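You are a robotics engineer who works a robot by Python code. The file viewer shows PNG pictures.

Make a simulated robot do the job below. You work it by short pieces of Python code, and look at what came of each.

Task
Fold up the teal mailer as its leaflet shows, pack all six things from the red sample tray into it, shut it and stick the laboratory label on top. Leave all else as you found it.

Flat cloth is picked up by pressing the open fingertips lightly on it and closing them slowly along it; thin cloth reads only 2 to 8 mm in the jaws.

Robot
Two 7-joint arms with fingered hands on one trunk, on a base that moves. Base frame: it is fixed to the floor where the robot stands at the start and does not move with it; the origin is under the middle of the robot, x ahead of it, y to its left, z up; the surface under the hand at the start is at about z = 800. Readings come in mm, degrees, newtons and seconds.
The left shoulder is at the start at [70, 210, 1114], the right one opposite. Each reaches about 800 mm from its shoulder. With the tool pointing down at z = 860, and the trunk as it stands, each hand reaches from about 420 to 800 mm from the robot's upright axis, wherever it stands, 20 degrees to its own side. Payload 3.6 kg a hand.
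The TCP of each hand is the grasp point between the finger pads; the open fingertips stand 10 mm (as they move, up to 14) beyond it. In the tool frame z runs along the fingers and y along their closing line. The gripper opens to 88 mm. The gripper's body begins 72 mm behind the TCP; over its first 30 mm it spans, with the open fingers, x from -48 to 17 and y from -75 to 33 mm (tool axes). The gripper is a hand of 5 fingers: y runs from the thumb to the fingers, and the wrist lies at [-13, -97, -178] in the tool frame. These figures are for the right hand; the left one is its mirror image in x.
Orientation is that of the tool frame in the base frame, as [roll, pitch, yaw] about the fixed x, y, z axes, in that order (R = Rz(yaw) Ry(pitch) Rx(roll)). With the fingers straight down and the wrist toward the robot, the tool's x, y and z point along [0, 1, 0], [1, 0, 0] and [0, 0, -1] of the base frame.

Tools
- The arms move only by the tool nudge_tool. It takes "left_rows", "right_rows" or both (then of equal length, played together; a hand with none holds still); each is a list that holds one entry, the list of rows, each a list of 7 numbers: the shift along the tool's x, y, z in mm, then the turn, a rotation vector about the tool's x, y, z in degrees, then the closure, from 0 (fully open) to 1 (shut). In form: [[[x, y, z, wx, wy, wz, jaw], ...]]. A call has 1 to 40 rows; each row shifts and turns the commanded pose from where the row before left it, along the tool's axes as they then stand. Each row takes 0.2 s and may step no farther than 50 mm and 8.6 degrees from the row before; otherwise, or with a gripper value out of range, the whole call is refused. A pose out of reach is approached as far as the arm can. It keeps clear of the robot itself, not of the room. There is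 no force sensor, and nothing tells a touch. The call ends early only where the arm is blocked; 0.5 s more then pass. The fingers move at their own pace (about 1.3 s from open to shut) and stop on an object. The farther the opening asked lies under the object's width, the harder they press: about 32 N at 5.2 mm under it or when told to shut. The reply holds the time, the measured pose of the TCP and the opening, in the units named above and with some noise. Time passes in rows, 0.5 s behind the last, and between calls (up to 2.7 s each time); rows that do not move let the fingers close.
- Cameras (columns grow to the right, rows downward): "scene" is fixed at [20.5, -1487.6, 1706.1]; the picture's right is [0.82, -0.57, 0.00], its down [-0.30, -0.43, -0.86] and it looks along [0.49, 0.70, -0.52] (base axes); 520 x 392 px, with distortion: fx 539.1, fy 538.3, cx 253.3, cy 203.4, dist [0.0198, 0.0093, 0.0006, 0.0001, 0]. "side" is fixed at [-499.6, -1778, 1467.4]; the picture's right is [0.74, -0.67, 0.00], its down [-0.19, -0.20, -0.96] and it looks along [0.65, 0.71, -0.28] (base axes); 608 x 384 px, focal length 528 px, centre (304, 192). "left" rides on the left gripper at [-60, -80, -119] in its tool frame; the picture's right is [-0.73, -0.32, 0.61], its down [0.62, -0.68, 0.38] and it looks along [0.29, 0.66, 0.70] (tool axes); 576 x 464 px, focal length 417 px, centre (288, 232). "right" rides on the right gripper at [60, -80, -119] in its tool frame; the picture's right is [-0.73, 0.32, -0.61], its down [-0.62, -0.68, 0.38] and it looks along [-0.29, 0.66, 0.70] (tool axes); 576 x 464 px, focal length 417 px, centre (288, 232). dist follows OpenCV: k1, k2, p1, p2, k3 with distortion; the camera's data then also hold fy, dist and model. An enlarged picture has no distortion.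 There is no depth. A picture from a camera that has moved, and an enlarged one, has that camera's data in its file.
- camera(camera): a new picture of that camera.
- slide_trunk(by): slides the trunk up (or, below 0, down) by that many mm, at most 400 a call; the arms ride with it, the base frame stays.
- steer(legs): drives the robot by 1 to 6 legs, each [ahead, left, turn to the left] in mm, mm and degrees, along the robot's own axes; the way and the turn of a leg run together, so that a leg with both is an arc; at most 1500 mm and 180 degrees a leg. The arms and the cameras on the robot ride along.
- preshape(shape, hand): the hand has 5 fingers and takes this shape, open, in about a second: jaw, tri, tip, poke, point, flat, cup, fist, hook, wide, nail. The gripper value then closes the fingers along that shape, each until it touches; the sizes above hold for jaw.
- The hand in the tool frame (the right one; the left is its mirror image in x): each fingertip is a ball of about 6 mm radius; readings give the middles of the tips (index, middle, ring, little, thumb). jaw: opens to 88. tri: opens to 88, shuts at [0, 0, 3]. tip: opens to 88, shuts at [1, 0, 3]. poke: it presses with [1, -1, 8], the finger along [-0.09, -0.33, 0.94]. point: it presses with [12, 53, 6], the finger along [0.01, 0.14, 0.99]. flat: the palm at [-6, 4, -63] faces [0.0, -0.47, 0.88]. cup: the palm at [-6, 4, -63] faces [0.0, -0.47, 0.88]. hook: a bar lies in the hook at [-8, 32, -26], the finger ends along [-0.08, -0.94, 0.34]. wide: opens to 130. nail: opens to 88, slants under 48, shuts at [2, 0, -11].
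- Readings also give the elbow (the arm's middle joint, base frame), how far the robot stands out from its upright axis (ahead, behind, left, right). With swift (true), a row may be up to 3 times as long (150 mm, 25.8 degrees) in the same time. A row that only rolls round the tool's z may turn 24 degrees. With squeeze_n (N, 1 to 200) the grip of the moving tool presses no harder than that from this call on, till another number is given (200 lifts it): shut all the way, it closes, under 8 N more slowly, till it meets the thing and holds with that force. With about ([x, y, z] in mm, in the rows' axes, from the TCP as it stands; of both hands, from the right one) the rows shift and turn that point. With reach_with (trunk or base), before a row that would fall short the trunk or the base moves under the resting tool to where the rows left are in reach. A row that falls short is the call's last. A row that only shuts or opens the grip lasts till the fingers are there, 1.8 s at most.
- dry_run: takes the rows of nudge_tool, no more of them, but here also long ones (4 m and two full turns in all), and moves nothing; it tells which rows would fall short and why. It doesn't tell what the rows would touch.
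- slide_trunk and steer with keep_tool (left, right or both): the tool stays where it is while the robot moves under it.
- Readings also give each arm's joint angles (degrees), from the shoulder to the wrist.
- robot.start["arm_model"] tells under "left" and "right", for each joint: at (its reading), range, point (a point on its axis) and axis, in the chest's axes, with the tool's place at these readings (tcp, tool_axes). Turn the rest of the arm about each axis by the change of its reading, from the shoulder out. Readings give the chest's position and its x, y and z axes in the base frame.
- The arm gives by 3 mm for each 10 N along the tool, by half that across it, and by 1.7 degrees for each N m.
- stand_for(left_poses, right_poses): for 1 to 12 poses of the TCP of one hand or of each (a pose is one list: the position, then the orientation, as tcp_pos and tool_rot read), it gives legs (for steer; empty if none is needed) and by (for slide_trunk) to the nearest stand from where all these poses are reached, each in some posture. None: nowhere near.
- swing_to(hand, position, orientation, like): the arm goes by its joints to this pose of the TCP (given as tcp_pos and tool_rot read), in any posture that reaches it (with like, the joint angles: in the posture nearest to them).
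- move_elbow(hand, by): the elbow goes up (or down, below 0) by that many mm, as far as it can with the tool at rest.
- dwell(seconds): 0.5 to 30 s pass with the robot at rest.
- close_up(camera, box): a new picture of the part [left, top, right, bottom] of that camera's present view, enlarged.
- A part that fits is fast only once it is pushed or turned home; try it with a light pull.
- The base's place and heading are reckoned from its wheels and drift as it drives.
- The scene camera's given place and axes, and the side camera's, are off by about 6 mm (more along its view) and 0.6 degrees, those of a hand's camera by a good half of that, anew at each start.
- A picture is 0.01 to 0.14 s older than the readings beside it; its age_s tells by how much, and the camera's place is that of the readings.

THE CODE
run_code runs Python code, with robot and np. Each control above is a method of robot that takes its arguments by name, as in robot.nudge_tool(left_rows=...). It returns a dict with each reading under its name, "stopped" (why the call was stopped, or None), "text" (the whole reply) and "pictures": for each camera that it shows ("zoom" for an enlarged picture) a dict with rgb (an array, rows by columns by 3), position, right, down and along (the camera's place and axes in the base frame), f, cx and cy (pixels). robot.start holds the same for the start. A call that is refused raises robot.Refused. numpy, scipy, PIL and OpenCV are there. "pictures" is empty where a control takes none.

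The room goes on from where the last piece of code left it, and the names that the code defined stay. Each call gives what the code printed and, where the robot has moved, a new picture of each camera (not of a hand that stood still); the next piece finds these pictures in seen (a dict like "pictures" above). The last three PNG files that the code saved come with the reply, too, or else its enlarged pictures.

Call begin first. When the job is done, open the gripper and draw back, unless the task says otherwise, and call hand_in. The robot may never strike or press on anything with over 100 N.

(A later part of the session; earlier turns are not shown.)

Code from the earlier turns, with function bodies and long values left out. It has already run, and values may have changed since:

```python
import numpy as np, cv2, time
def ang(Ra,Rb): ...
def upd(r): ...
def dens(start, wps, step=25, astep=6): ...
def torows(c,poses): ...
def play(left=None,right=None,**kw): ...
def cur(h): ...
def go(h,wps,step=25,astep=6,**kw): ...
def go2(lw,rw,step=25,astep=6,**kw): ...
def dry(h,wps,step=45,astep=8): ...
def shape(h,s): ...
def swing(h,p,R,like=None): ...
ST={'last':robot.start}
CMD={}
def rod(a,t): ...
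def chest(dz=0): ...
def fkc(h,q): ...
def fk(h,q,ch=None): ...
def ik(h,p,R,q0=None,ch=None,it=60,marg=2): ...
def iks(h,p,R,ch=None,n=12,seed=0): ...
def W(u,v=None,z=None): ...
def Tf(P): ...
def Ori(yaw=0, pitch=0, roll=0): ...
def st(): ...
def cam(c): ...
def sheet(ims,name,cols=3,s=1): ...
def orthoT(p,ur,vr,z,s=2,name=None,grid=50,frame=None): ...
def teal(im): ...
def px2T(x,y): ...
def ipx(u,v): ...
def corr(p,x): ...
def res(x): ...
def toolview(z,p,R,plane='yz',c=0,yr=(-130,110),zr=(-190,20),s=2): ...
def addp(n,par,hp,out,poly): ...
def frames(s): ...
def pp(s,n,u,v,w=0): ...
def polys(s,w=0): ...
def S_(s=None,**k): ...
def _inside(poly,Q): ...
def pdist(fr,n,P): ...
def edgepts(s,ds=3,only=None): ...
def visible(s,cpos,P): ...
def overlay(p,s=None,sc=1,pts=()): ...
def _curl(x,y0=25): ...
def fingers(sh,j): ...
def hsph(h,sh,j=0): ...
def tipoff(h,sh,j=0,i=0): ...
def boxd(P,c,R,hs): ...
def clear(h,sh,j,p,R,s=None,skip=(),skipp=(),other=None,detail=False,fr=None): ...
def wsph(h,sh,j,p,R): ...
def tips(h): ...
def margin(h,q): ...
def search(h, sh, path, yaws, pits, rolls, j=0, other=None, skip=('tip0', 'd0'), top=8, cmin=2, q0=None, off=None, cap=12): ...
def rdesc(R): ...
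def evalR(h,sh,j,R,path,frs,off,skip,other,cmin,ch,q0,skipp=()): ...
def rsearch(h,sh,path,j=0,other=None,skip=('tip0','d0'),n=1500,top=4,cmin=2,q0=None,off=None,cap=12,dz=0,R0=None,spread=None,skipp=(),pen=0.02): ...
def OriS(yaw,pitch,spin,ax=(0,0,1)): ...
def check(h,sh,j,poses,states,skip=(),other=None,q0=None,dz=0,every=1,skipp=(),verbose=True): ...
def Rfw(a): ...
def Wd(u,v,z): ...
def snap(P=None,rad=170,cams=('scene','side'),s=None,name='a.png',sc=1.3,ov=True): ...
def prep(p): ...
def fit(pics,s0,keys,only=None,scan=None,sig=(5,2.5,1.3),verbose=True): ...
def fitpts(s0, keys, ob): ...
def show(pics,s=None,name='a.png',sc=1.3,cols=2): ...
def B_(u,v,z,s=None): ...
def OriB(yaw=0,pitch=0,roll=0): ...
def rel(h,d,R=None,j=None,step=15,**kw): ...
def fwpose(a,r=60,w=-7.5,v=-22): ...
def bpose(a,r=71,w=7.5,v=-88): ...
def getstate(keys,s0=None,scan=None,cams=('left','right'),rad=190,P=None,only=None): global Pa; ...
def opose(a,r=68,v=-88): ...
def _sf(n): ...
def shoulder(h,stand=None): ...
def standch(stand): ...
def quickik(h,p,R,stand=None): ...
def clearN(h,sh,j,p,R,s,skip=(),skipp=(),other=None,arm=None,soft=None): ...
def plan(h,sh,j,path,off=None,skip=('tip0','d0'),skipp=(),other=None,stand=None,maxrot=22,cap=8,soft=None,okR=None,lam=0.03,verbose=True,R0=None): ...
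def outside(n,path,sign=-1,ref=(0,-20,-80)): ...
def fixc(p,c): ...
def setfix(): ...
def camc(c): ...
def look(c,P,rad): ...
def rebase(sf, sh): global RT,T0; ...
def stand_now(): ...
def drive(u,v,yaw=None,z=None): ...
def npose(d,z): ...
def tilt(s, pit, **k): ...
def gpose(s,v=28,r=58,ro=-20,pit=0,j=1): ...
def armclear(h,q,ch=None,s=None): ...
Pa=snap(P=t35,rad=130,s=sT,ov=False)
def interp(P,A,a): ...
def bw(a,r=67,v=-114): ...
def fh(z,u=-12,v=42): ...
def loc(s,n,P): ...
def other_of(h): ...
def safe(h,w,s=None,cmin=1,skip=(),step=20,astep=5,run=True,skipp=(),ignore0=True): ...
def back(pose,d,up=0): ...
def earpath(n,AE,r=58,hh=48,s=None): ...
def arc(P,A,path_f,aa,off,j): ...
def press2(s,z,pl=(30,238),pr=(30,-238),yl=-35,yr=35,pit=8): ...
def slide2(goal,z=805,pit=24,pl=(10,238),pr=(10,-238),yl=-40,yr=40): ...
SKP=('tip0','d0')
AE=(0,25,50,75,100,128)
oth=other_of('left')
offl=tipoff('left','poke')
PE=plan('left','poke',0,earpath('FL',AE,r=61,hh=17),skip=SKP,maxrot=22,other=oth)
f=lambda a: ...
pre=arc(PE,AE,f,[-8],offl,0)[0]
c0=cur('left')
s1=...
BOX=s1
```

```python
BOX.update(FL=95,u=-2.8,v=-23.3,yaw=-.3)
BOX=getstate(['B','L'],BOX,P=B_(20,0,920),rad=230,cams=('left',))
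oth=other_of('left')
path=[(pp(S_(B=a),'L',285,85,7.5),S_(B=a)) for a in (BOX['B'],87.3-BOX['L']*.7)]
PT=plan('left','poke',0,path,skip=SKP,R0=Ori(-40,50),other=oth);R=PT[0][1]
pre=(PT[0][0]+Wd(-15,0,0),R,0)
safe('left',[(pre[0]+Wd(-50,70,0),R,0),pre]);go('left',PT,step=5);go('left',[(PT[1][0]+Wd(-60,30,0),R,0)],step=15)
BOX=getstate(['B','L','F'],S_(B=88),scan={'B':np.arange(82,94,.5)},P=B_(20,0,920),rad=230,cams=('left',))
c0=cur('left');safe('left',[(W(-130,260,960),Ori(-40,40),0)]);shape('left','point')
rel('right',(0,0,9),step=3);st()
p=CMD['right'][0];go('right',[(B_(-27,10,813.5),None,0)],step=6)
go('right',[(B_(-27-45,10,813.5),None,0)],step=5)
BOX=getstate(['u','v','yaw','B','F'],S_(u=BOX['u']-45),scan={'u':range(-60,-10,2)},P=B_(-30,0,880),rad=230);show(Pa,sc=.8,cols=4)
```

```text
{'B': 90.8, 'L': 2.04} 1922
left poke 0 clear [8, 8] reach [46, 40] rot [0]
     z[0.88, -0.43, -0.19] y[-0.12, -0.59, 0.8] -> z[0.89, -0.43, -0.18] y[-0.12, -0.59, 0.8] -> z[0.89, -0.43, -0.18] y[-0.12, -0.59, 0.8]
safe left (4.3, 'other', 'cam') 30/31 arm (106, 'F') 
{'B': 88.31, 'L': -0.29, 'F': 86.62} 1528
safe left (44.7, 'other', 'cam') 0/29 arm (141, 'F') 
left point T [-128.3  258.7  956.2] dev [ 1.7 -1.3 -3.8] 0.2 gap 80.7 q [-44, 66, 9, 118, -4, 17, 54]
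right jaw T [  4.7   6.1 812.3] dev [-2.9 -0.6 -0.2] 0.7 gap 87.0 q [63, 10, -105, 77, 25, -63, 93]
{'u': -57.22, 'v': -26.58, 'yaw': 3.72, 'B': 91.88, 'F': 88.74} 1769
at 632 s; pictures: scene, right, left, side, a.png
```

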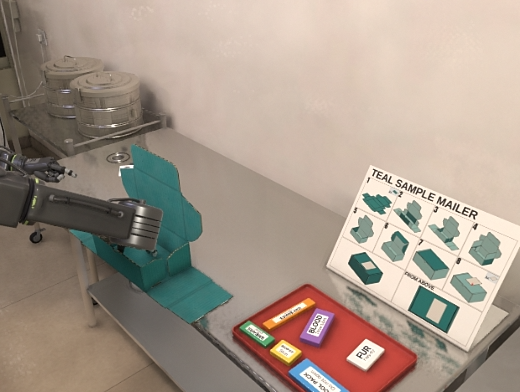

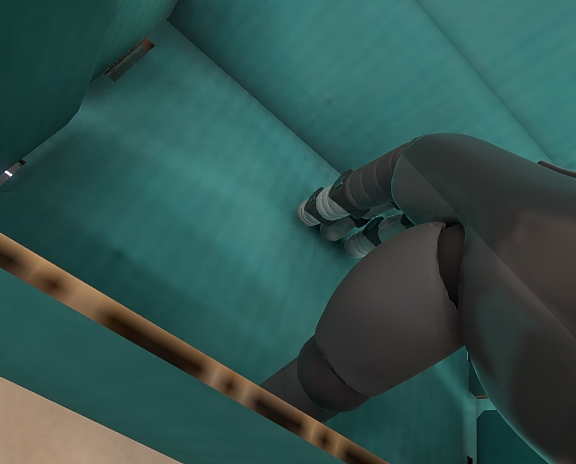

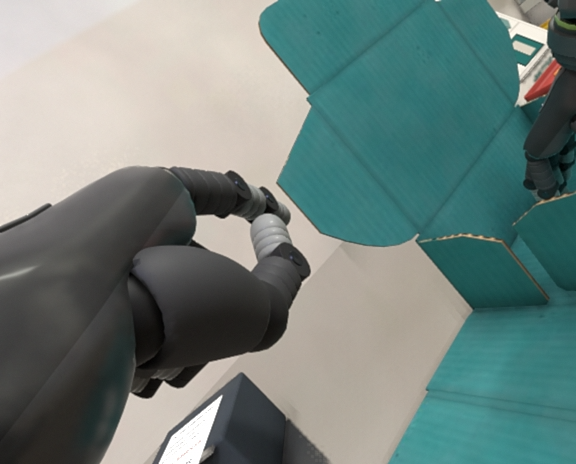

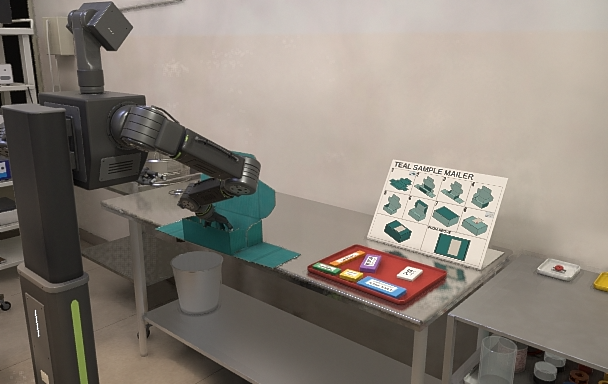

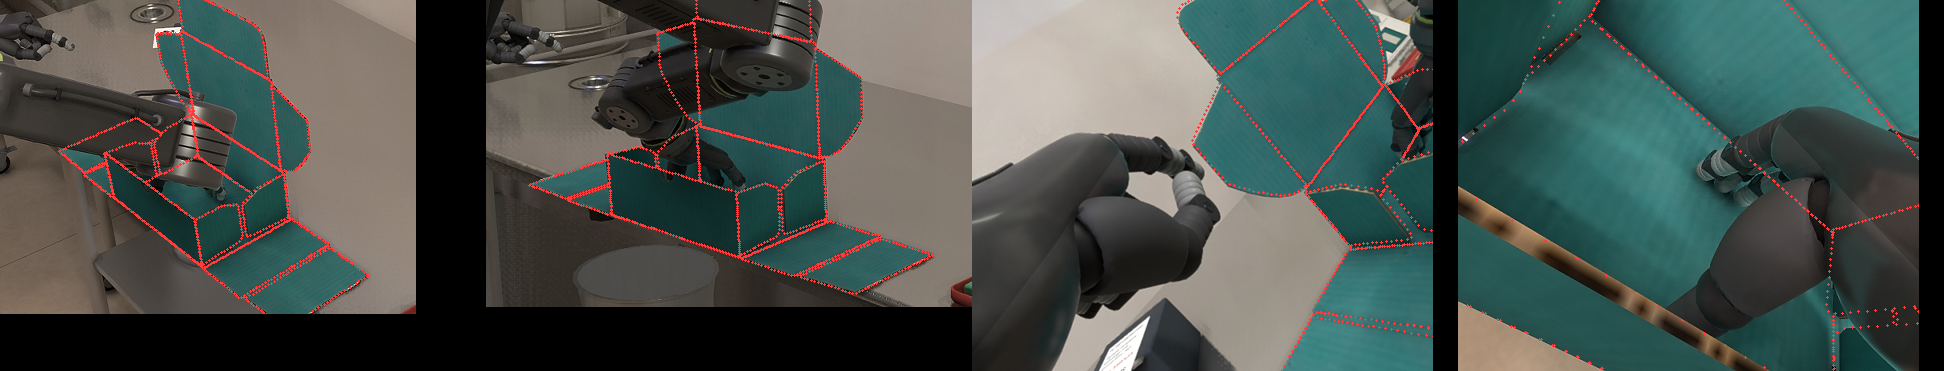

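```python
Rl=OriB(0,0,0)
rel('right',(4,0,6),step=5)
go('right',[(B_(11,10,820),Rl,0,8),(B_(11,10,813),Rl,0,5),(B_(11,10,805),Rl,0,2)]);st();print(Tf(tips('right')).round(1))
oth=other_of('left');offl=tipoff('left','point')
path=[(pp(S_(B=a),'L',280,88,7.5),S_(B=a)) for a in (BOX['B'],83,74)]
PT=plan('left','point',0,path,skip=SKP,R0=CMD['left'][1],other=oth);R=PT[0][1]
pre=(PT[0][0]+Wd(-15,0,0),R,0)
safe('left',[(pre[0]+Wd(-40,70,0),R,0),pre]);go('left',PT,step=8)
s1=getstate(['u','v','yaw','B','L','pit'],S_(B=76,L=0),scan={'B':range(70,90)},P=B_(20,0,920),rad=230,cams=('left',))
go('left',PT[::-1][1:]+[pre,(pre[0]+Wd(-30,30,0),R,0)],step=8);upd(robot.dwell(seconds=8))
BOX=getstate(['u','v','yaw','B','L','F'],S_(B=86),scan={'B':np.arange(76,94,.5)},P=B_(20,0,920),rad=230,cams=('left',));show(Pa,sc=.8,cols=4)
```

```text
left point T [-130.7  258.8  957.6] dev [-0.7 -1.2 -2.4] 0.1 gap 80.7 q [-44, 67, 9, 118, -4, 17, 54]
right jaw T [-47.5 -14.5 810.9] dev [-0.6  1.4  5.9] 1.4 gap 80.0 q [62, 18, -108, 92, 18, -67, 98]
[[ -0.4  -6.4 808.7]
 [  1.9 -20.7 809.2]
 [  3.9 -34.1 811.7]
 [  2.6 -47.6 827.9]
 [-98.3 -17.9 808.3]]
left point 0 clear [8, 8, 8] reach [47, 57, 64] rot [0, 0]
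     z[0.56, -0.34, -0.75] y[0.68, -0.32, 0.65] -> z[0.56, -0.34, -0.75] y[0.68, -0.32, 0.65] -> z[0.56, -0.34, -0.75] y[0.68, -0.32, 0.65]
safe left (15.0, 'L', 'tip0') 24/25 arm (164, 'F') 
{'u': -59.45, 'v': -28.23, 'yaw': 4.18, 'B': 74.14, 'L': -0.96, 'pit': 0.35} 1432
{'u': -59.05, 'v': -28.45, 'yaw': 4.27, 'B': 84.01, 'L': -1.16, 'F': 86.45} 1567
at 658 s; pictures: scene, right, left, side, a.png
```

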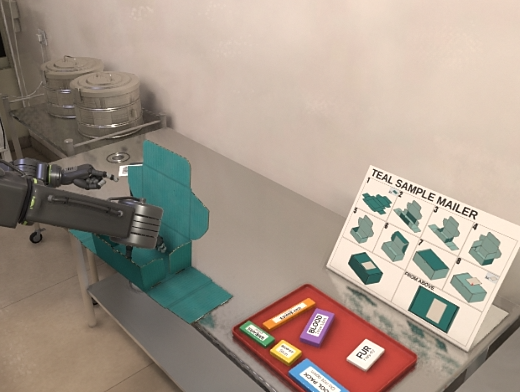

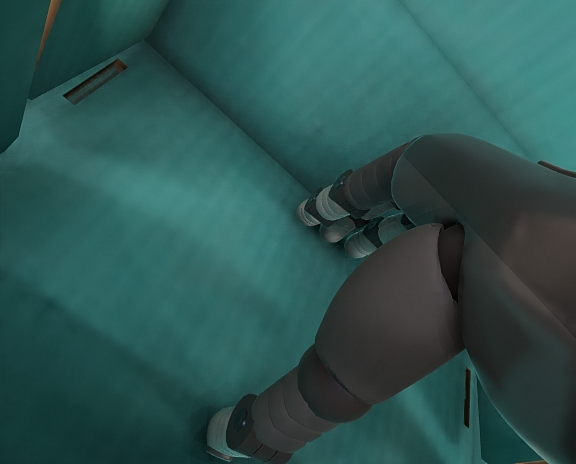

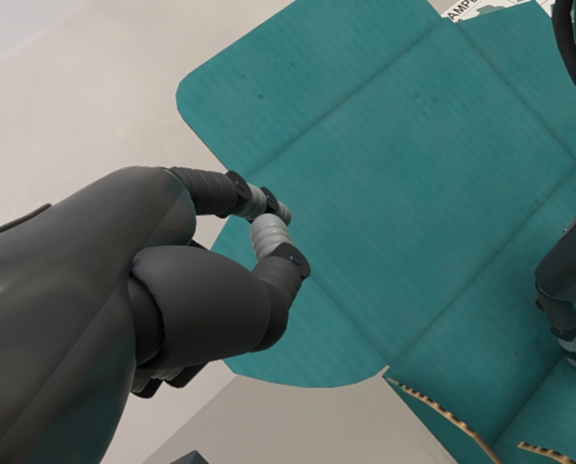

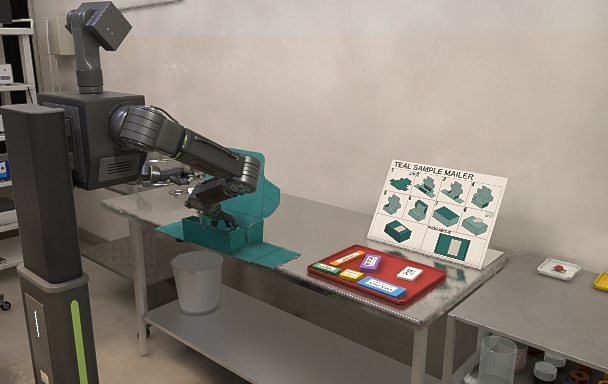

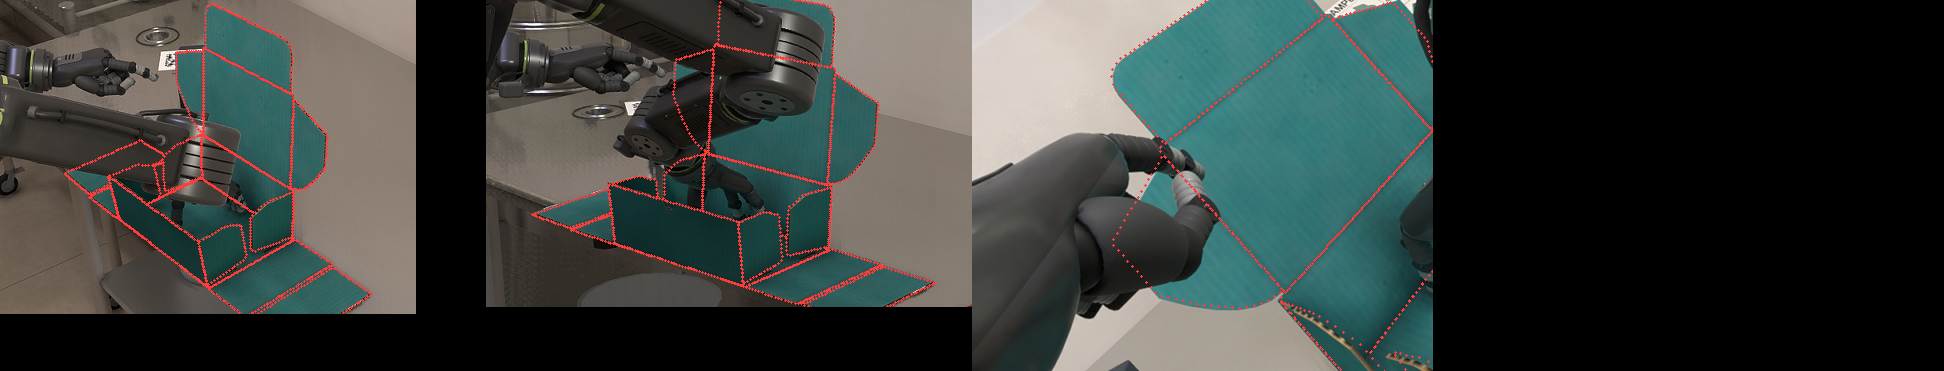

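```python
def sidepath(sn,A,r=67,u=-58,s=None,w=-7.5):
    sv=1 if sn=='L' else -1
    return [(pp(S_(s,**{'S'+sn:a}),'S'+sn,u,sv*(118+r),w),S_(s,**{'S'+sn:a})) for a in A]
AS=(0,20,40,60,75,91)
oth=other_of('left')
PS=plan('left','point',0,sidepath('L',AS),skip=SKP,other=oth,maxrot=20)
f=lambda a:sidepath('L',[a])[0][0]
pre=arc(PS,AS,f,[-7],offl,0)[0]
w=[(W(-200,270,900),pre[1],0),(pre[0]+Wd(-45,15,10),pre[1],0),(pre[0]+Wd(-40,10,0),pre[1],0),pre]
print(dry('left',w+arc(PS,AS,f,AS,offl,0)))
safe('left',w,run=False)
```

```text
left point 0 clear [6, 8, 8, 8, 8, 8] reach [11, 17, 25, 31, 34, 36] rot [3, 2, 2, 1, 0]
     z[0.48, -0.4, 0.78] y[0.74, -0.29, -0.61] -> z[0.48, -0.5, 0.72] y[0.73, -0.23, -0.64] -> z[0.48, -0.51, 0.71] y[0.73, -0.22, -0.65]
every row is in reach
left fingertips at the last pose, as now bent (base frame): [[372.0, -199.0, 864.0], [295.0, -188.0, 862.0], [286.0, -197.0, 857.0], [281.0, -204.0, 852.0], [342.0, -183.0, 865.0]]
safe left (8.1, 'SL', 'tip0') 63/67 arm (152, 'IL')
at 660 s; pictures: scene, side
```

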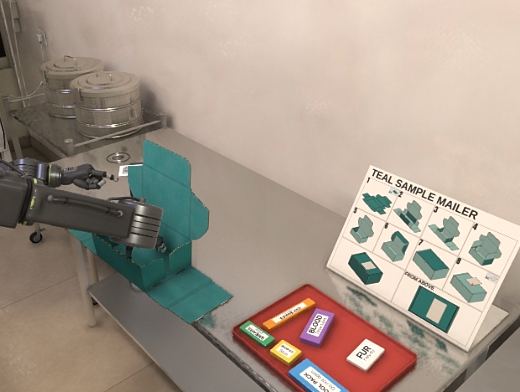

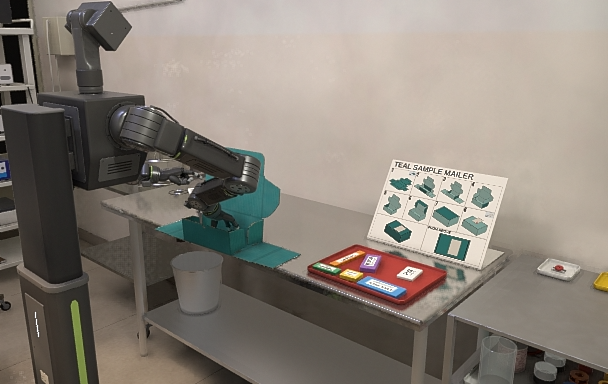

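```python
safe('left',w);st()
go('left',arc(PS,AS,f,range(0,86,5),offl,0),step=7);st()
s1=getstate(['u','v','yaw','SL','IL','B','F'],S_(SL=83),scan={'SL':range(65,92)},P=B_(0,40,890),rad=200);show(Pa,s1,sc=.8,cols=4)
```

```text
safe left (8.1, 'SL', 'tip0') 63/67 arm (152, 'IL') 
left point T [-174.6  154.8  812.1] dev [-1.7 -0.9 -0.3] 0.3 gap 80.7 q [-3, 30, -57, 59, 35, 71, 164]
right jaw T [-47.1 -15.5 810.8] dev [-0.2  0.4  5.8] 1.4 gap 77.1 q [62, 18, -108, 92, 18, -67, 97]
left point T [-169.   102.6  893.1] dev [-0.4  1.6 -2. ] 0.5 gap 80.7 q [-11, 39, -51, 93, 41, 47, 145]
right jaw T [-47.  -15.3 810.8] dev [-0.1  0.6  5.8] 1.5 gap 77.2 q [62, 18, -108, 92, 18, -67, 97]
{'u': -57.45, 'v': -28.44, 'yaw': 3.97, 'SL': 85.04, 'IL': -0.11, 'B': 84.83, 'F': 85.34} 1679
at 677 s; pictures: scene, left, side, a.png
```

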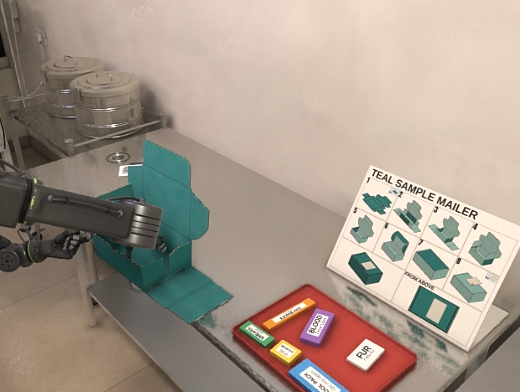

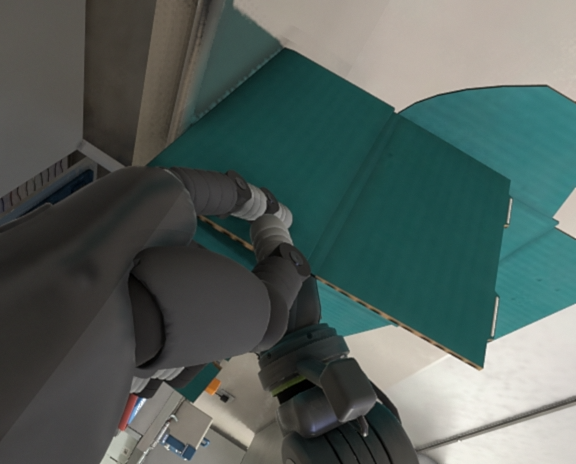

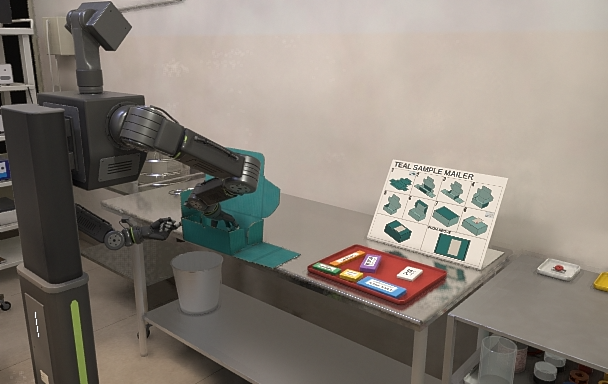

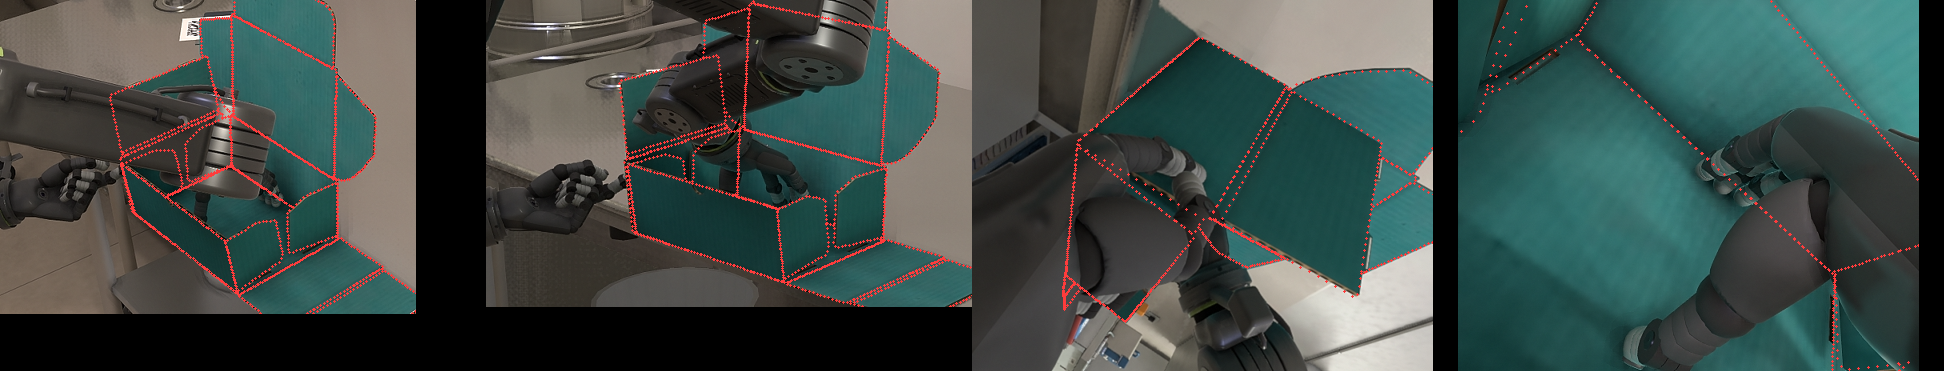

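```python
BOX=S_(s1,SL=0,IL=0)
for k in range(3):
    go('left',arc(PS,AS,f,(range(50,86,7) if k else []),offl,0)+arc(PS,AS,f,[89,93],offl,0),step=7);upd(robot.dwell(seconds=8 if k!=1 else .5))
    s1=getstate(['SL'],S_(SL=90),scan={'SL':range(85,97)},P=B_(0,40,890),rad=200,cams=('left',))
    go('left',arc(PS,AS,f,range(85,39,-5),offl,0),step=8);upd(robot.dwell(seconds=.5))
    s1=getstate(['u','v','yaw','SL'],S_(SL=60),scan={'SL':range(40,90)},P=B_(0,40,890),rad=200,cams=('left',))
BOX=s1;show(Pa,s1,sc=.8,cols=4)
```

```text
{'SL': 89.78} 1480
{'u': -56.82, 'v': -29.75, 'yaw': 4.53, 'SL': 66.38} 1526
{'SL': 89.55} 1435
{'u': -57.06, 'v': -30.59, 'yaw': 4.94, 'SL': 66.45} 1501
{'SL': 90.63} 1301
{'u': -57.24, 'v': -30.83, 'yaw': 5.08, 'SL': 67.02} 1553
at 726 s; pictures: scene, left, side, a.png
```

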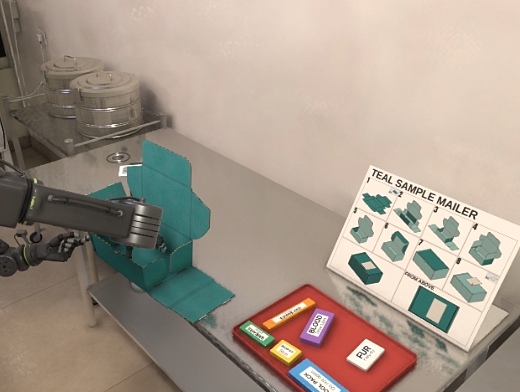

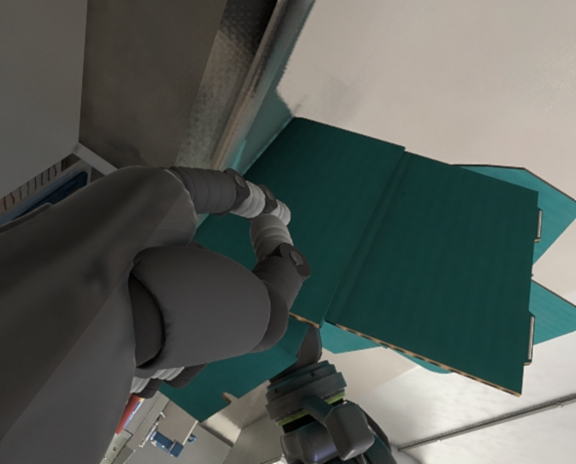

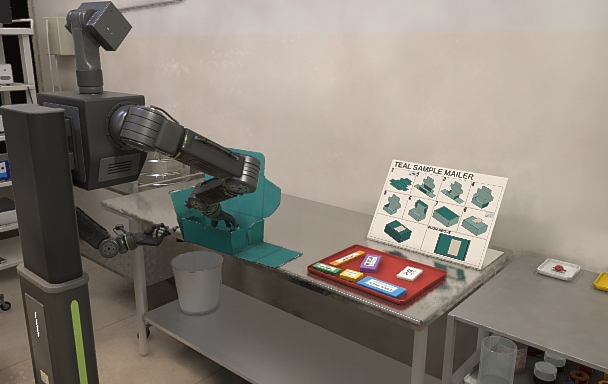

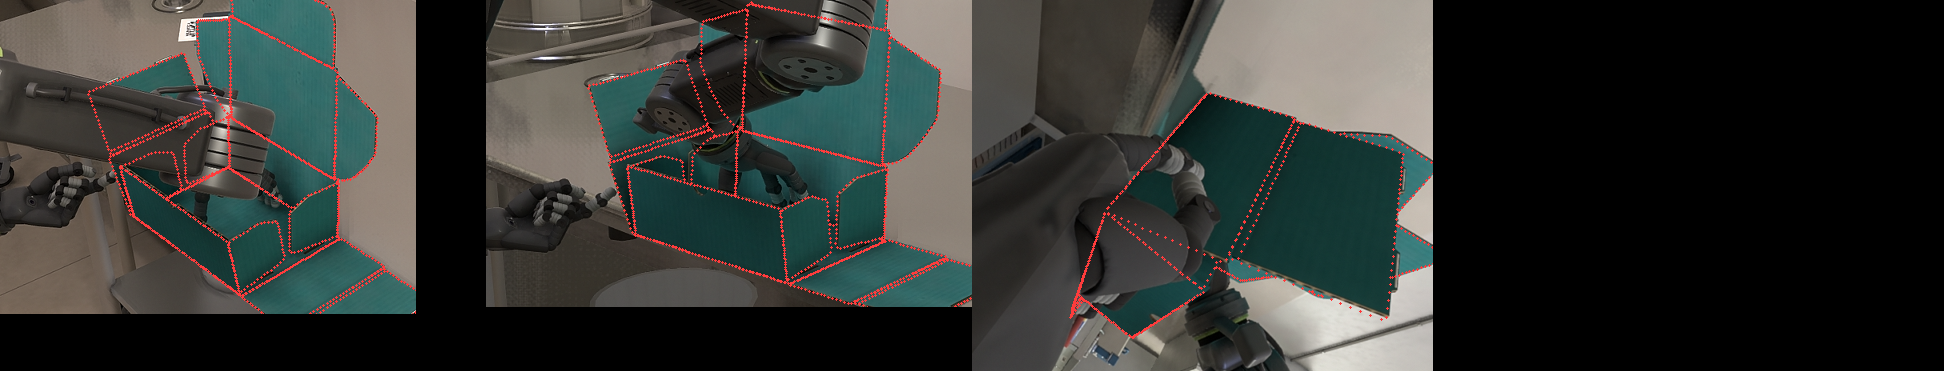

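```python
c0=cur('left');safe('left',[(c0[0]+Wd(-50,40,20),None,0),(c0[0]+Wd(-40,110,100),None,0)],cmin=0)
swing('left',W(-140,260,1030),Ori(-25,15),like=[70,75,-95,125,40,-35,45]);shape('left','jaw')
rel('right',(-3,0,16),step=6)
safe('right',[(B_(0,0,890),None,0),(B_(-5,-20,950),None,0),(W(-110,-220,970),Ori(25,15),0),(W(-130,-300,950),Ori(40,30),0)],cmin=0);shape('right','point')
BOX=getstate(['u','v','yaw','SL','B','F','FR','BR'],BOX,P=B_(0,0,890),rad=220)
Rl=OriB(0,0,0)
safe('left',[(B_(-30,70,1010),Rl,0),(B_(0,-15,970),Rl,0),(B_(6,-15,890),Rl,0),(B_(12,-15,820),Rl,0)])
go('left',[(B_(13,-15,813),Rl,0,5),(B_(13,-15,804),Rl,0,2)]);st();print(Tf(tips('left')).round(1),armclear('left',ST['last']['left_joint angles']))
oth=other_of('right');offr=tipoff('right','point')
spR=lambda A:[x for a in A for x in sidepath('R',[a],r=69,u=np.interp(a,[10,35],[-68,-55]))]
PS=plan('right','point',0,spR(AS),skip=SKP,other=oth,maxrot=20)
f=lambda a:spR([a])[0][0]
pre=arc(PS,AS,f,[-7],offr,0)[0]
w=[(W(-200,-310,900),pre[1],0),(pre[0]+Wd(-45,-15,10),pre[1],0),(pre[0]+Wd(-40,-10,0),pre[1],0),pre]
print(dry('right',w+arc(PS,AS,f,AS,offr,0)),Tf(f(0)))
safe('right',w,run=False)
```

```text
safe left (36.5, 'SL', 'tip0') 0/23 arm (204, 'table') 
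safe right (11.5, 'B', 'f1') 0/51 arm (83, 'F') right hand would fall short: row 4 (row 4: the arm can't take that pose from this posture; short by 25.0 mm and 6.0 degrees; another posture of the arm reaches the last pose; with reach_with the robot looks for a place from which the rows are in reach)
Traceback (most recent call last):
  File "code96", line 5, in <module>
    safe('right',[(B_(0,0,890),None,0),(B_(-5,-20,950),None,0),(W(-110,-220,970),Ori(25,15),0),(W(-130,-300,950),Ori(40,30),0)],cmin=0);shape('right','point')
    ~~~~^^^^^^^^^^^^^^^^^^^^^^^^^^^^^^^^^^^^^^^^^^^^^^^^^^^^^^^^^^^^^^^^^^^^^^^^^^^^^^^^^^^^^^^^^^^^^^^^^^^^^^^^^^^^^^^^^^^^^^^^^^^^^^^
  File "code70", line 15, in safe
    if not ok: raise RuntimeError('not safe')
               ^^^^^^^^^^^^^^^^^^^^^^^^^^^^^^
RuntimeError: not safe
at 736 s; pictures: scene, right, left, side
```

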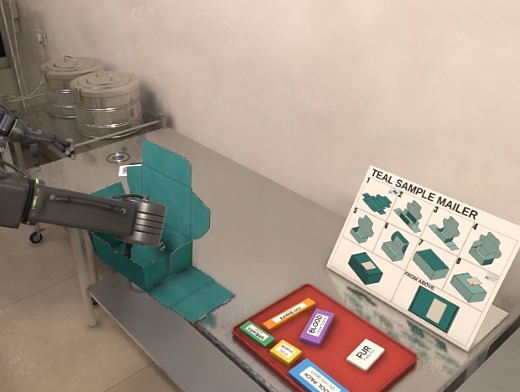

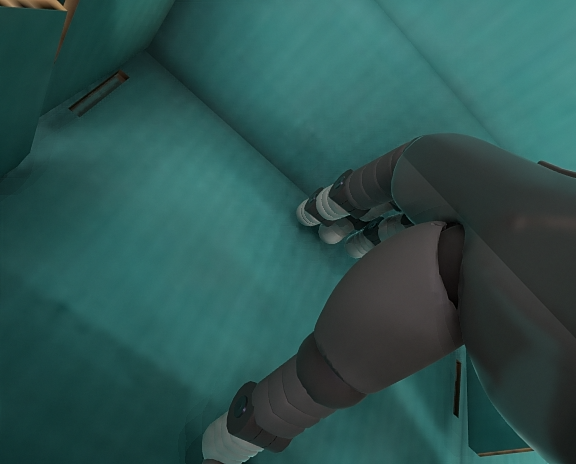

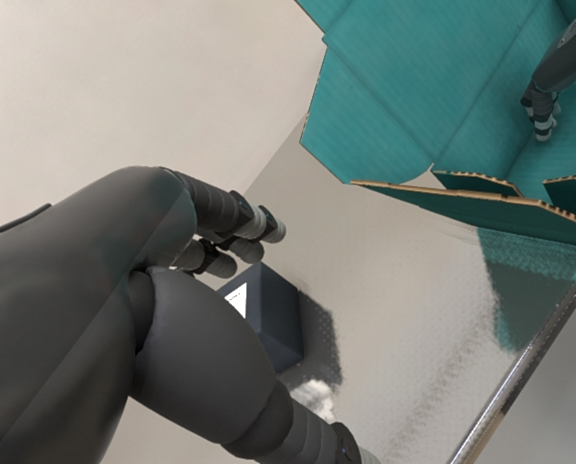

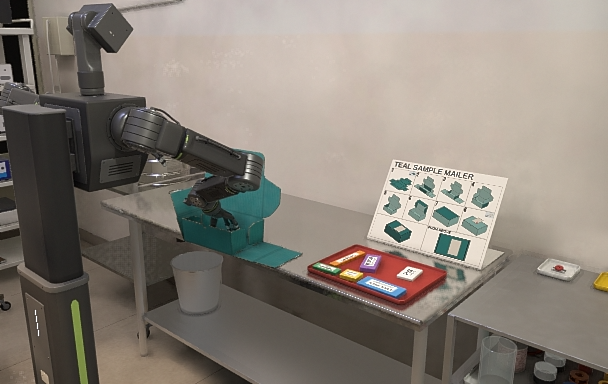

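```python
safe('right',[(B_(0,0,890),None,0),(B_(-5,-20,950),None,0),(W(-100,-240,970),Ori(25,15),0)],cmin=0);shape('right','point')
BOX=getstate(['u','v','yaw','SL','B','F','FR','BR'],BOX,P=B_(0,0,890),rad=220)
Rl=OriB(0,0,0)
safe('left',[(B_(-30,70,1010),Rl,0),(B_(0,-15,970),Rl,0),(B_(6,-15,890),Rl,0),(B_(12,-15,820),Rl,0)])
go('left',[(B_(13,-15,813),Rl,0,5),(B_(13,-15,804),Rl,0,2)]);st();print(Tf(tips('left')).round(1),armclear('left',ST['last']['left_joint angles']))
oth=other_of('right');offr=tipoff('right','point')
spR=lambda A:[x for a in A for x in sidepath('R',[a],r=69,u=np.interp(a,[10,35],[-68,-55]))]
PS=plan('right','point',0,spR(AS),skip=SKP,other=oth,maxrot=20)
f=lambda a:spR([a])[0][0]
pre=arc(PS,AS,f,[-7],offr,0)[0]
w=[(W(-190,-290,900),pre[1],0),(pre[0]+Wd(-45,-15,10),pre[1],0),(pre[0]+Wd(-40,-10,0),pre[1],0),pre]
print(dry('right',w+arc(PS,AS,f,AS,offr,0)),Tf(f(0)))
safe('right',w,run=False)
```

```text
safe right (11.5, 'B', 'f1') 0/42 arm (83, 'F') 
{'u': -56.31, 'v': -28.93, 'yaw': 4.96, 'SL': 66.24, 'B': 84.75, 'F': 86.77, 'FR': 92.86, 'BR': 89.88} 2215
safe left (6.2, 'B', 'f1') 61/62 arm (74, 'F') left hand would fall short: row 1, 2 (row 1: joint 4 at its end (1 is at the shoulder); short by 205.0 mm and 30.0 degrees; another posture of the arm reaches the last pose; with reach_with the robot looks for a place from which the rows are in reach)
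Traceback (most recent call last):
  File "code97", line 5, in <module>
    safe('left',[(B_(-30,70,1010),Rl,0),(B_(0,-15,970),Rl,0),(B_(6,-15,890),Rl,0),(B_(12,-15,820),Rl,0)])
    ~~~~^^^^^^^^^^^^^^^^^^^^^^^^^^^^^^^^^^^^^^^^^^^^^^^^^^^^^^^^^^^^^^^^^^^^^^^^^^^^^^^^^^^^^^^^^^^^^^^^^
  File "code70", line 15, in safe
    if not ok: raise RuntimeError('not safe')
               ^^^^^^^^^^^^^^^^^^^^^^^^^^^^^^
RuntimeError: not safe
at 746 s; pictures: scene, right, side, 718_zoom.png, 719_zoom.png
```

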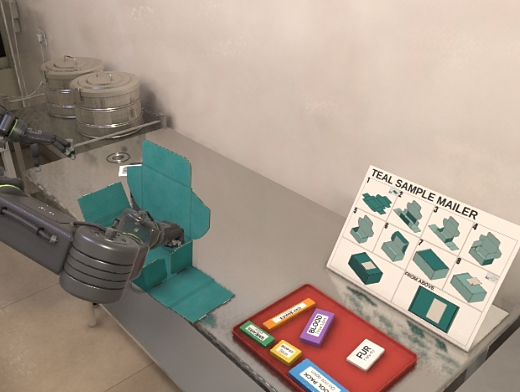

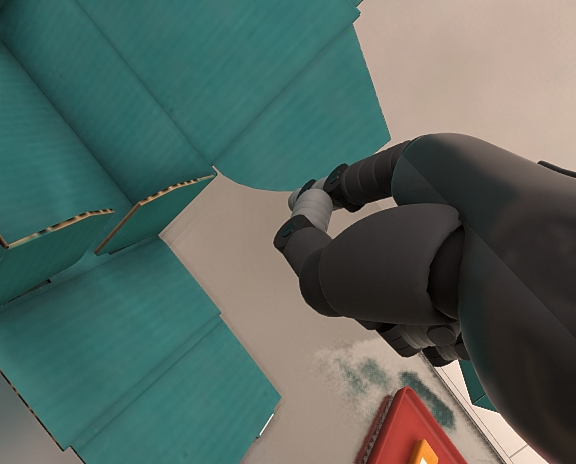

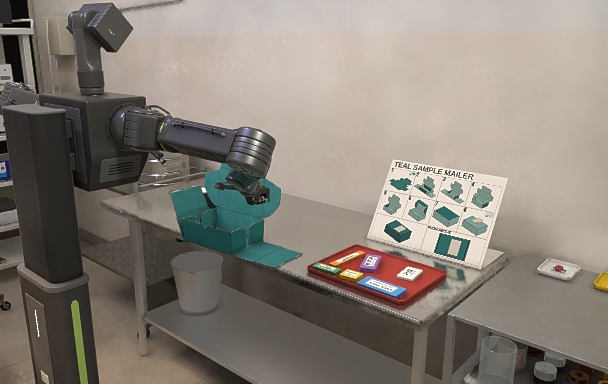

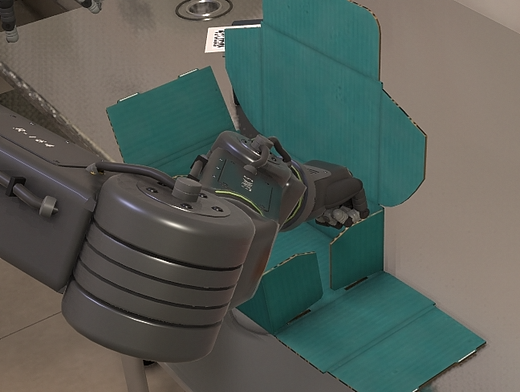

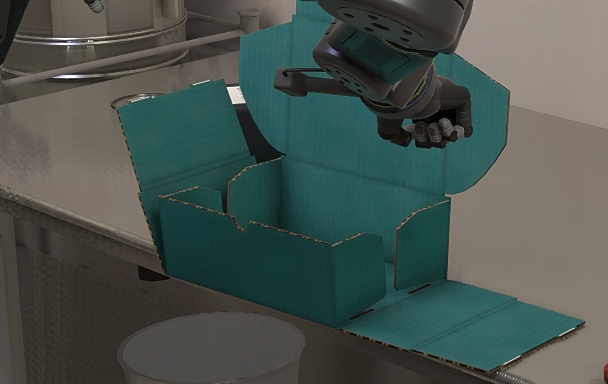

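```python
def realign(cams=('left','right'),P=None,keys=('u','v','yaw')):
    global BOX
    Ph=[camc(c) for c in cams]
    sf=getstate(['u','v','yaw'],BOX,cams=(),P=B_(20,0,890) if P is None else P,rad=220)
    sh_=fit(Ph,sf,list(keys),sig=(7,4,2.5,1.3));rebase(sf,sh_);BOX=sf
s=stand_now();drive(s[0]-55,s[1]);st()
safe('left',[(W(-130,200,1030),Ori(-20,12),0)]);realign()
Rl=OriB(0,0,0)
safe('left',[(B_(-30,70,1000),OriB(-10,5),0),(B_(0,-15,950),Rl,0),(B_(6,-15,890),Rl,0),(B_(12,-15,820),Rl,0)])
go('left',[(B_(13,-15,813),Rl,0,5),(B_(13,-15,804),Rl,0,2)]);st();print(Tf(tips('left')).round(1),armclear('left',ST['last']['left_joint angles']))
oth=other_of('right');offr=tipoff('right','point')
spR=lambda A:[x for a in A for x in sidepath('R',[a],r=69,u=np.interp(a,[10,35],[-68,-55]))]
PS=plan('right','point',0,spR(AS),skip=SKP,other=oth,maxrot=20)
f=lambda a:spR([a])[0][0]
pre=arc(PS,AS,f,[-7],offr,0)[0]
w=[(W(-190,-290,900),pre[1],0),(pre[0]+Wd(-45,-15,10),pre[1],0),(pre[0]+Wd(-40,-10,0),pre[1],0),pre]
print(dry('right',w+arc(PS,AS,f,AS,offr,0)),Tf(f(0)))
safe('right',w,run=False)
```

```text
stand [-580.   -14.3 1258.3   -0.3]
left jaw T [-194.6  260.7 1029.2] dev [0. 0. 0.] 0.0 gap 81.4 q [47, 101, -72, 142, 33, -24, 52]
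right point T [-155.2 -239.3  969.1] dev [0. 0. 0.] 0.0 gap 0.0 q [79, 80, -111, 134, 13, -33, 69]
safe left (73.9, 'IL', 'tip0') 11/12 arm (230, 'IL') 
{'u': -57.33, 'v': -30.74, 'yaw': 5.02} 1542
{'u': -59.3, 'v': -30.11, 'yaw': 5.35} 954
drift -2.0 0.6 0.33
safe left (6.2, 'B', 'f1') 51/52 arm (74, 'F') 
left jaw T [-44.8 -43.9 810.3] dev [-1.7  0.6  6.3] 1.1 gap 80.3 q [68, 6, -113, 74, 30, -64, 103]
right point T [-155.8 -239.1  967.8] dev [-1.4  0.3 -1.3] 0.1 gap 0.0 q [79, 80, -112, 134, 13, -33, 69]
[[  5.5 -45.8 807.8]
 [  5.  -30.3 807.8]
 [  4.1 -16.2 811.3]
 [ -0.7  -3.9 827.3]
 [-94.2 -48.  808.6]] (64, 'F')
right point 0 clear [5, 7, 8, 8, 8, 8] reach [9, 15, 22, 28, 30, 33] rot [1, 1, 1, 1, 1]
     z[0.37, 0.65, 0.66] y[0.84, 0.05, -0.53] -> z[0.36, 0.67, 0.65] y[0.85, 0.05, -0.52] -> z[0.34, 0.7, 0.63] y[0.86, 0.05, -0.51]
every row is in reach
right fingertips at the last pose, as now bent (base frame): [[425.0, -443.0, 870.0], [357.0, -476.0, 855.0], [348.0, -471.0, 846.0], [342.0, -467.0, 838.0], [401.0, -467.0, 868.0]] [-108.71 -222.97  794.  ]
safe right (6.8, 'table', 'tip0') 57/58 arm (175, 'IR')
at 765 s; pictures: scene, right, left, side, 730_zoom.png, 731_zoom.png
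```

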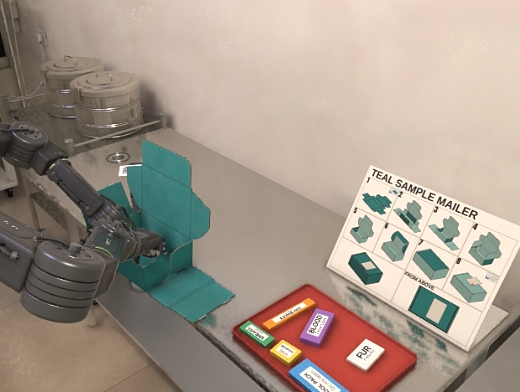

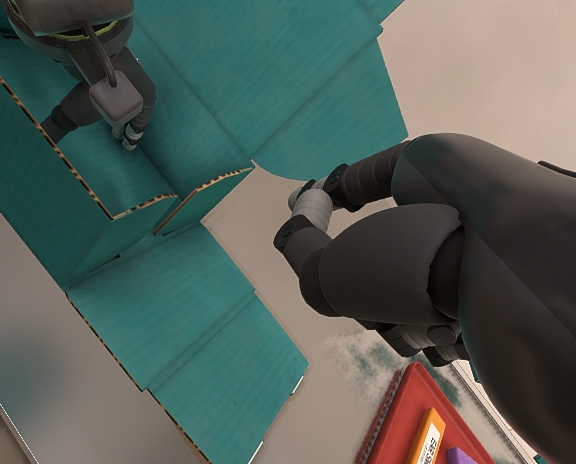

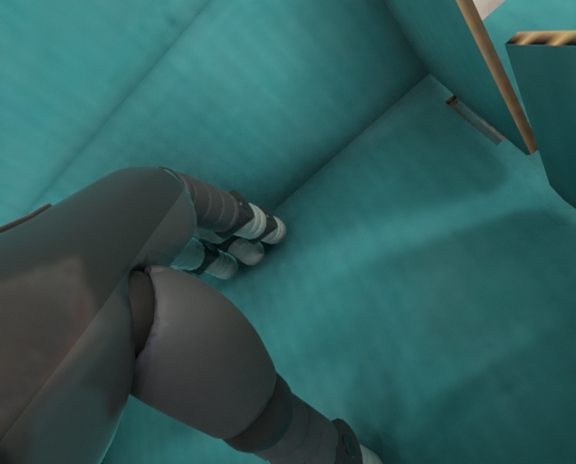

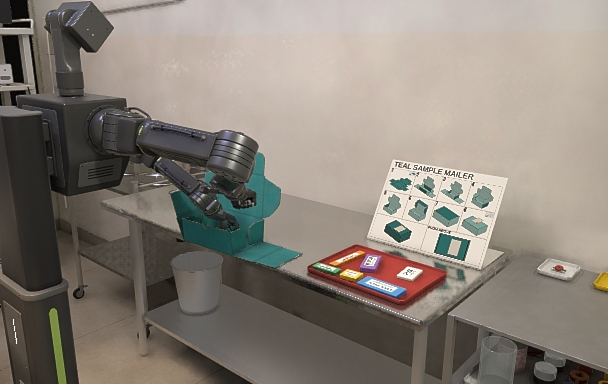

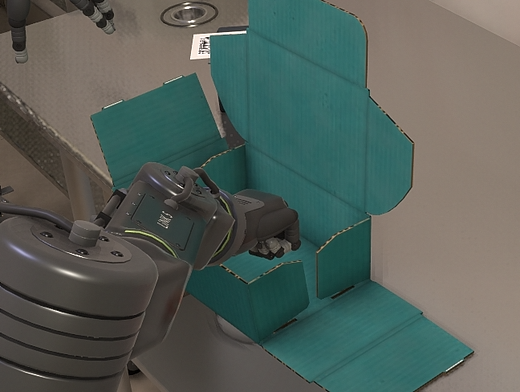

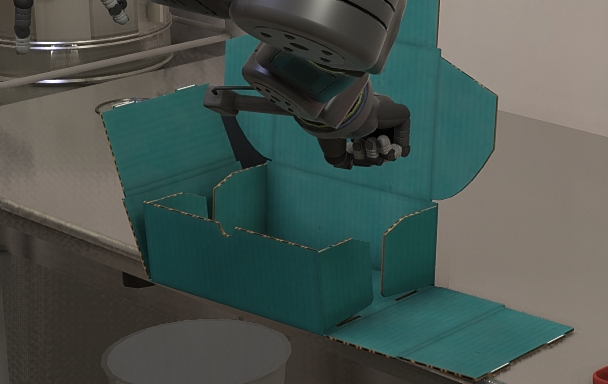

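```python
safe('right',w)
go('right',arc(PS,AS,f,range(0,86,5),offr,0),step=7);st()
s1=getstate(['u','v','yaw','SR','IR'],S_(SR=83),scan={'SR':range(0,92,2)},P=B_(0,-40,890),rad=200,cams=('right',))
if s1['SR']>75:
    go('right',arc(PS,AS,f,[89,92],offr,0),step=5);upd(robot.dwell(seconds=20))
    s1=getstate(['SR'],S_(s1,SR=90),scan={'SR':range(85,97)},P=B_(0,-40,890),rad=200,cams=('right',))
    go('right',arc(PS,AS,f,range(85,44,-5),offr,0),step=8)
    c0=cur('right');go('right',[(c0[0]+Wd(-60,-40,0),None,0)])
    BOX=getstate(['u','v','yaw','SR','F','B'],S_(s1,SR=66),scan={'SR':range(50,90)},P=B_(0,-40,890),rad=200)
show(Pa,sc=.8,cols=4)
```

```text
safe right (6.8, 'table', 'tip0') 57/58 arm (175, 'IR') 
left jaw T [-43.6 -45.4 812.3] dev [-0.5 -0.9  8.3] 1.3 gap 76.7 q [68, 6, -113, 74, 30, -64, 103]
right point T [-148.3 -162.8  884.2] dev [-0.8 -0.4 -2.8] 0.3 gap 80.5 q [17, 44, -76, 80, 54, 56, 132]
{'u': -56.49, 'v': -31.96, 'yaw': 5.28, 'SR': 80.37, 'IR': 1.83} 1094
{'SR': 87.66} 1198
{'u': -56.26, 'v': -31.05, 'yaw': 5.12, 'SR': 64.54, 'F': 88.21, 'B': 84.6} 1411
at 809 s; pictures: scene, right, left, side, a.png
```

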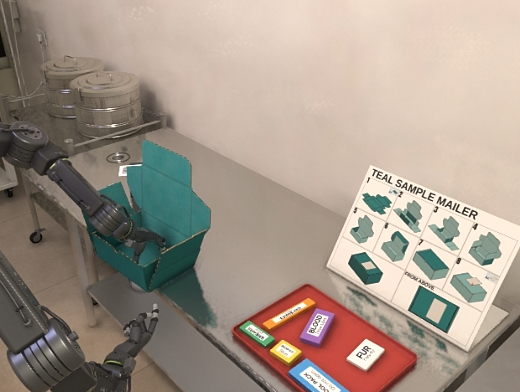

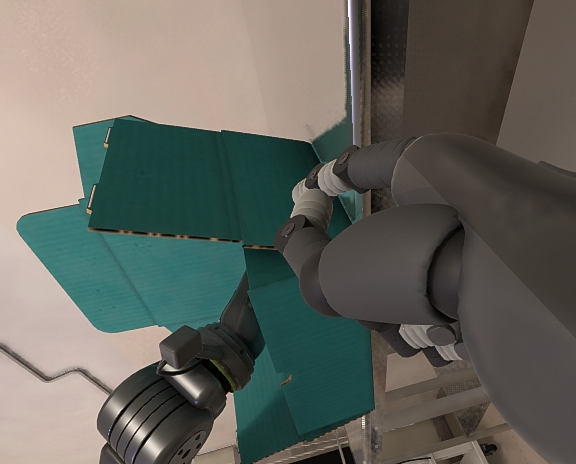

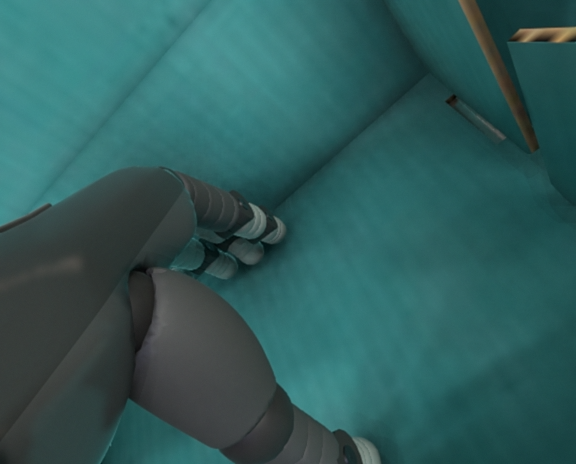

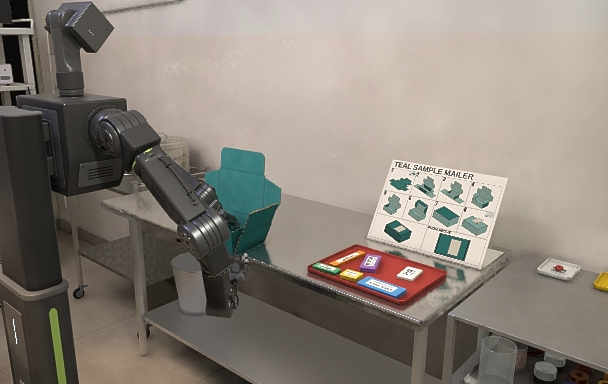

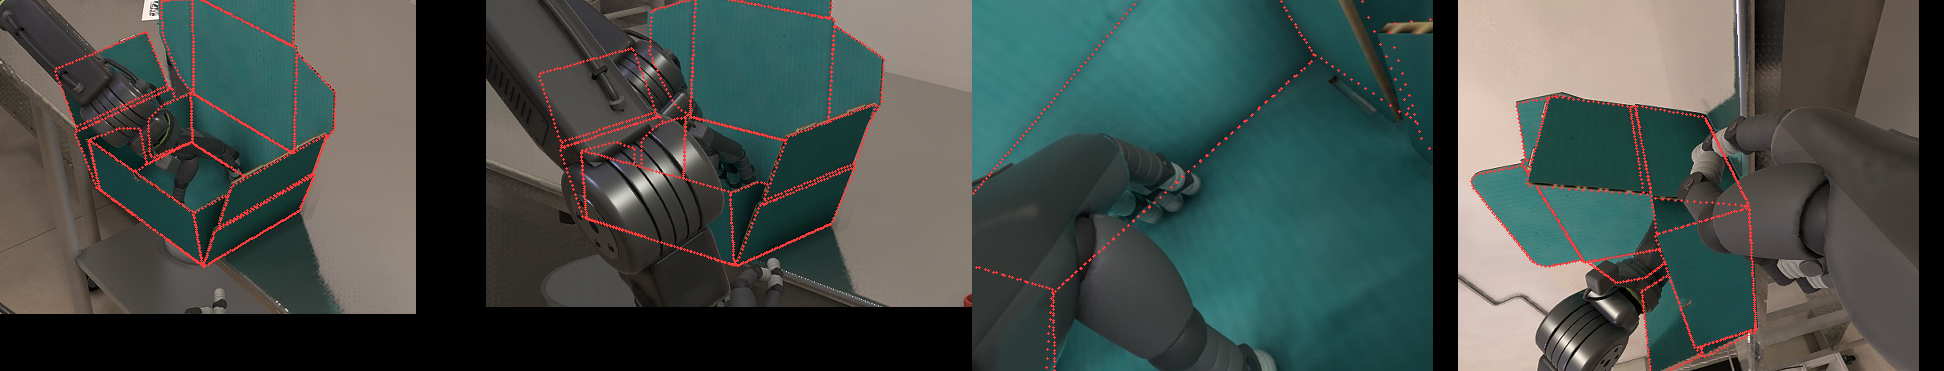

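```python
c0=cur('right');safe('right',[(c0[0]+Wd(-10,-80,90),None,0)])
swing('right',W(-120,-330,1020),Ori(45,15),like=[70,75,-95,120,50,-30,20]);shape('right','jaw')
rel('left',(0,0,9.5),step=3)
go('left',[(B_(16,0,813.5),None,0)],step=5)
go('left',[(W(12+16,-25,813.5),Ori(0),0)],step=5,astep=.5)
rel('left',(-8,0,15),step=8)
BOX=getstate(['u','v','yaw','B','F'],S_(u=10,yaw=2),scan={'u':range(-10,20,2),'yaw':range(-3,9),'v':range(-45,-15,2)},P=B_(60,0,890),rad=220)
safe('left',[(B_(2,10,890),None,0),(B_(-20,20,960),OriB(-20,0),0)],cmin=0)
safe('right',[(B_(-30,-190,1010),OriB(60,0),0)])
s1=getstate(['u','v','yaw','B','F','FR','BR','FL','BL'],BOX,P=B_(0,0,860),rad=170,scan={k:range(86,108) for k in('FR','BR','FL','BL')});show(Pa,s1,sc=1.1)
```

```text
safe right (68.2, 'SR', 'tip0') 0/16 arm (221, 'table') 
{'u': 7.12, 'v': -27.4, 'yaw': 0.75, 'B': 85.37, 'F': 85.45} 1661
safe left (7.6, 'B', 'f1') 0/18 arm (90, 'F') 
safe right (48.0, 'IR', 'tip1') 14/19 arm (208, 'IR') 
{'u': 8.09, 'v': -26.47, 'yaw': 0.73, 'B': 85.26, 'F': 86.04, 'FR': 92.74, 'BR': 91.68, 'FL': 93.17, 'BL': 88.01} 1927
at 833 s; pictures: scene, right, left, side, a.png
```

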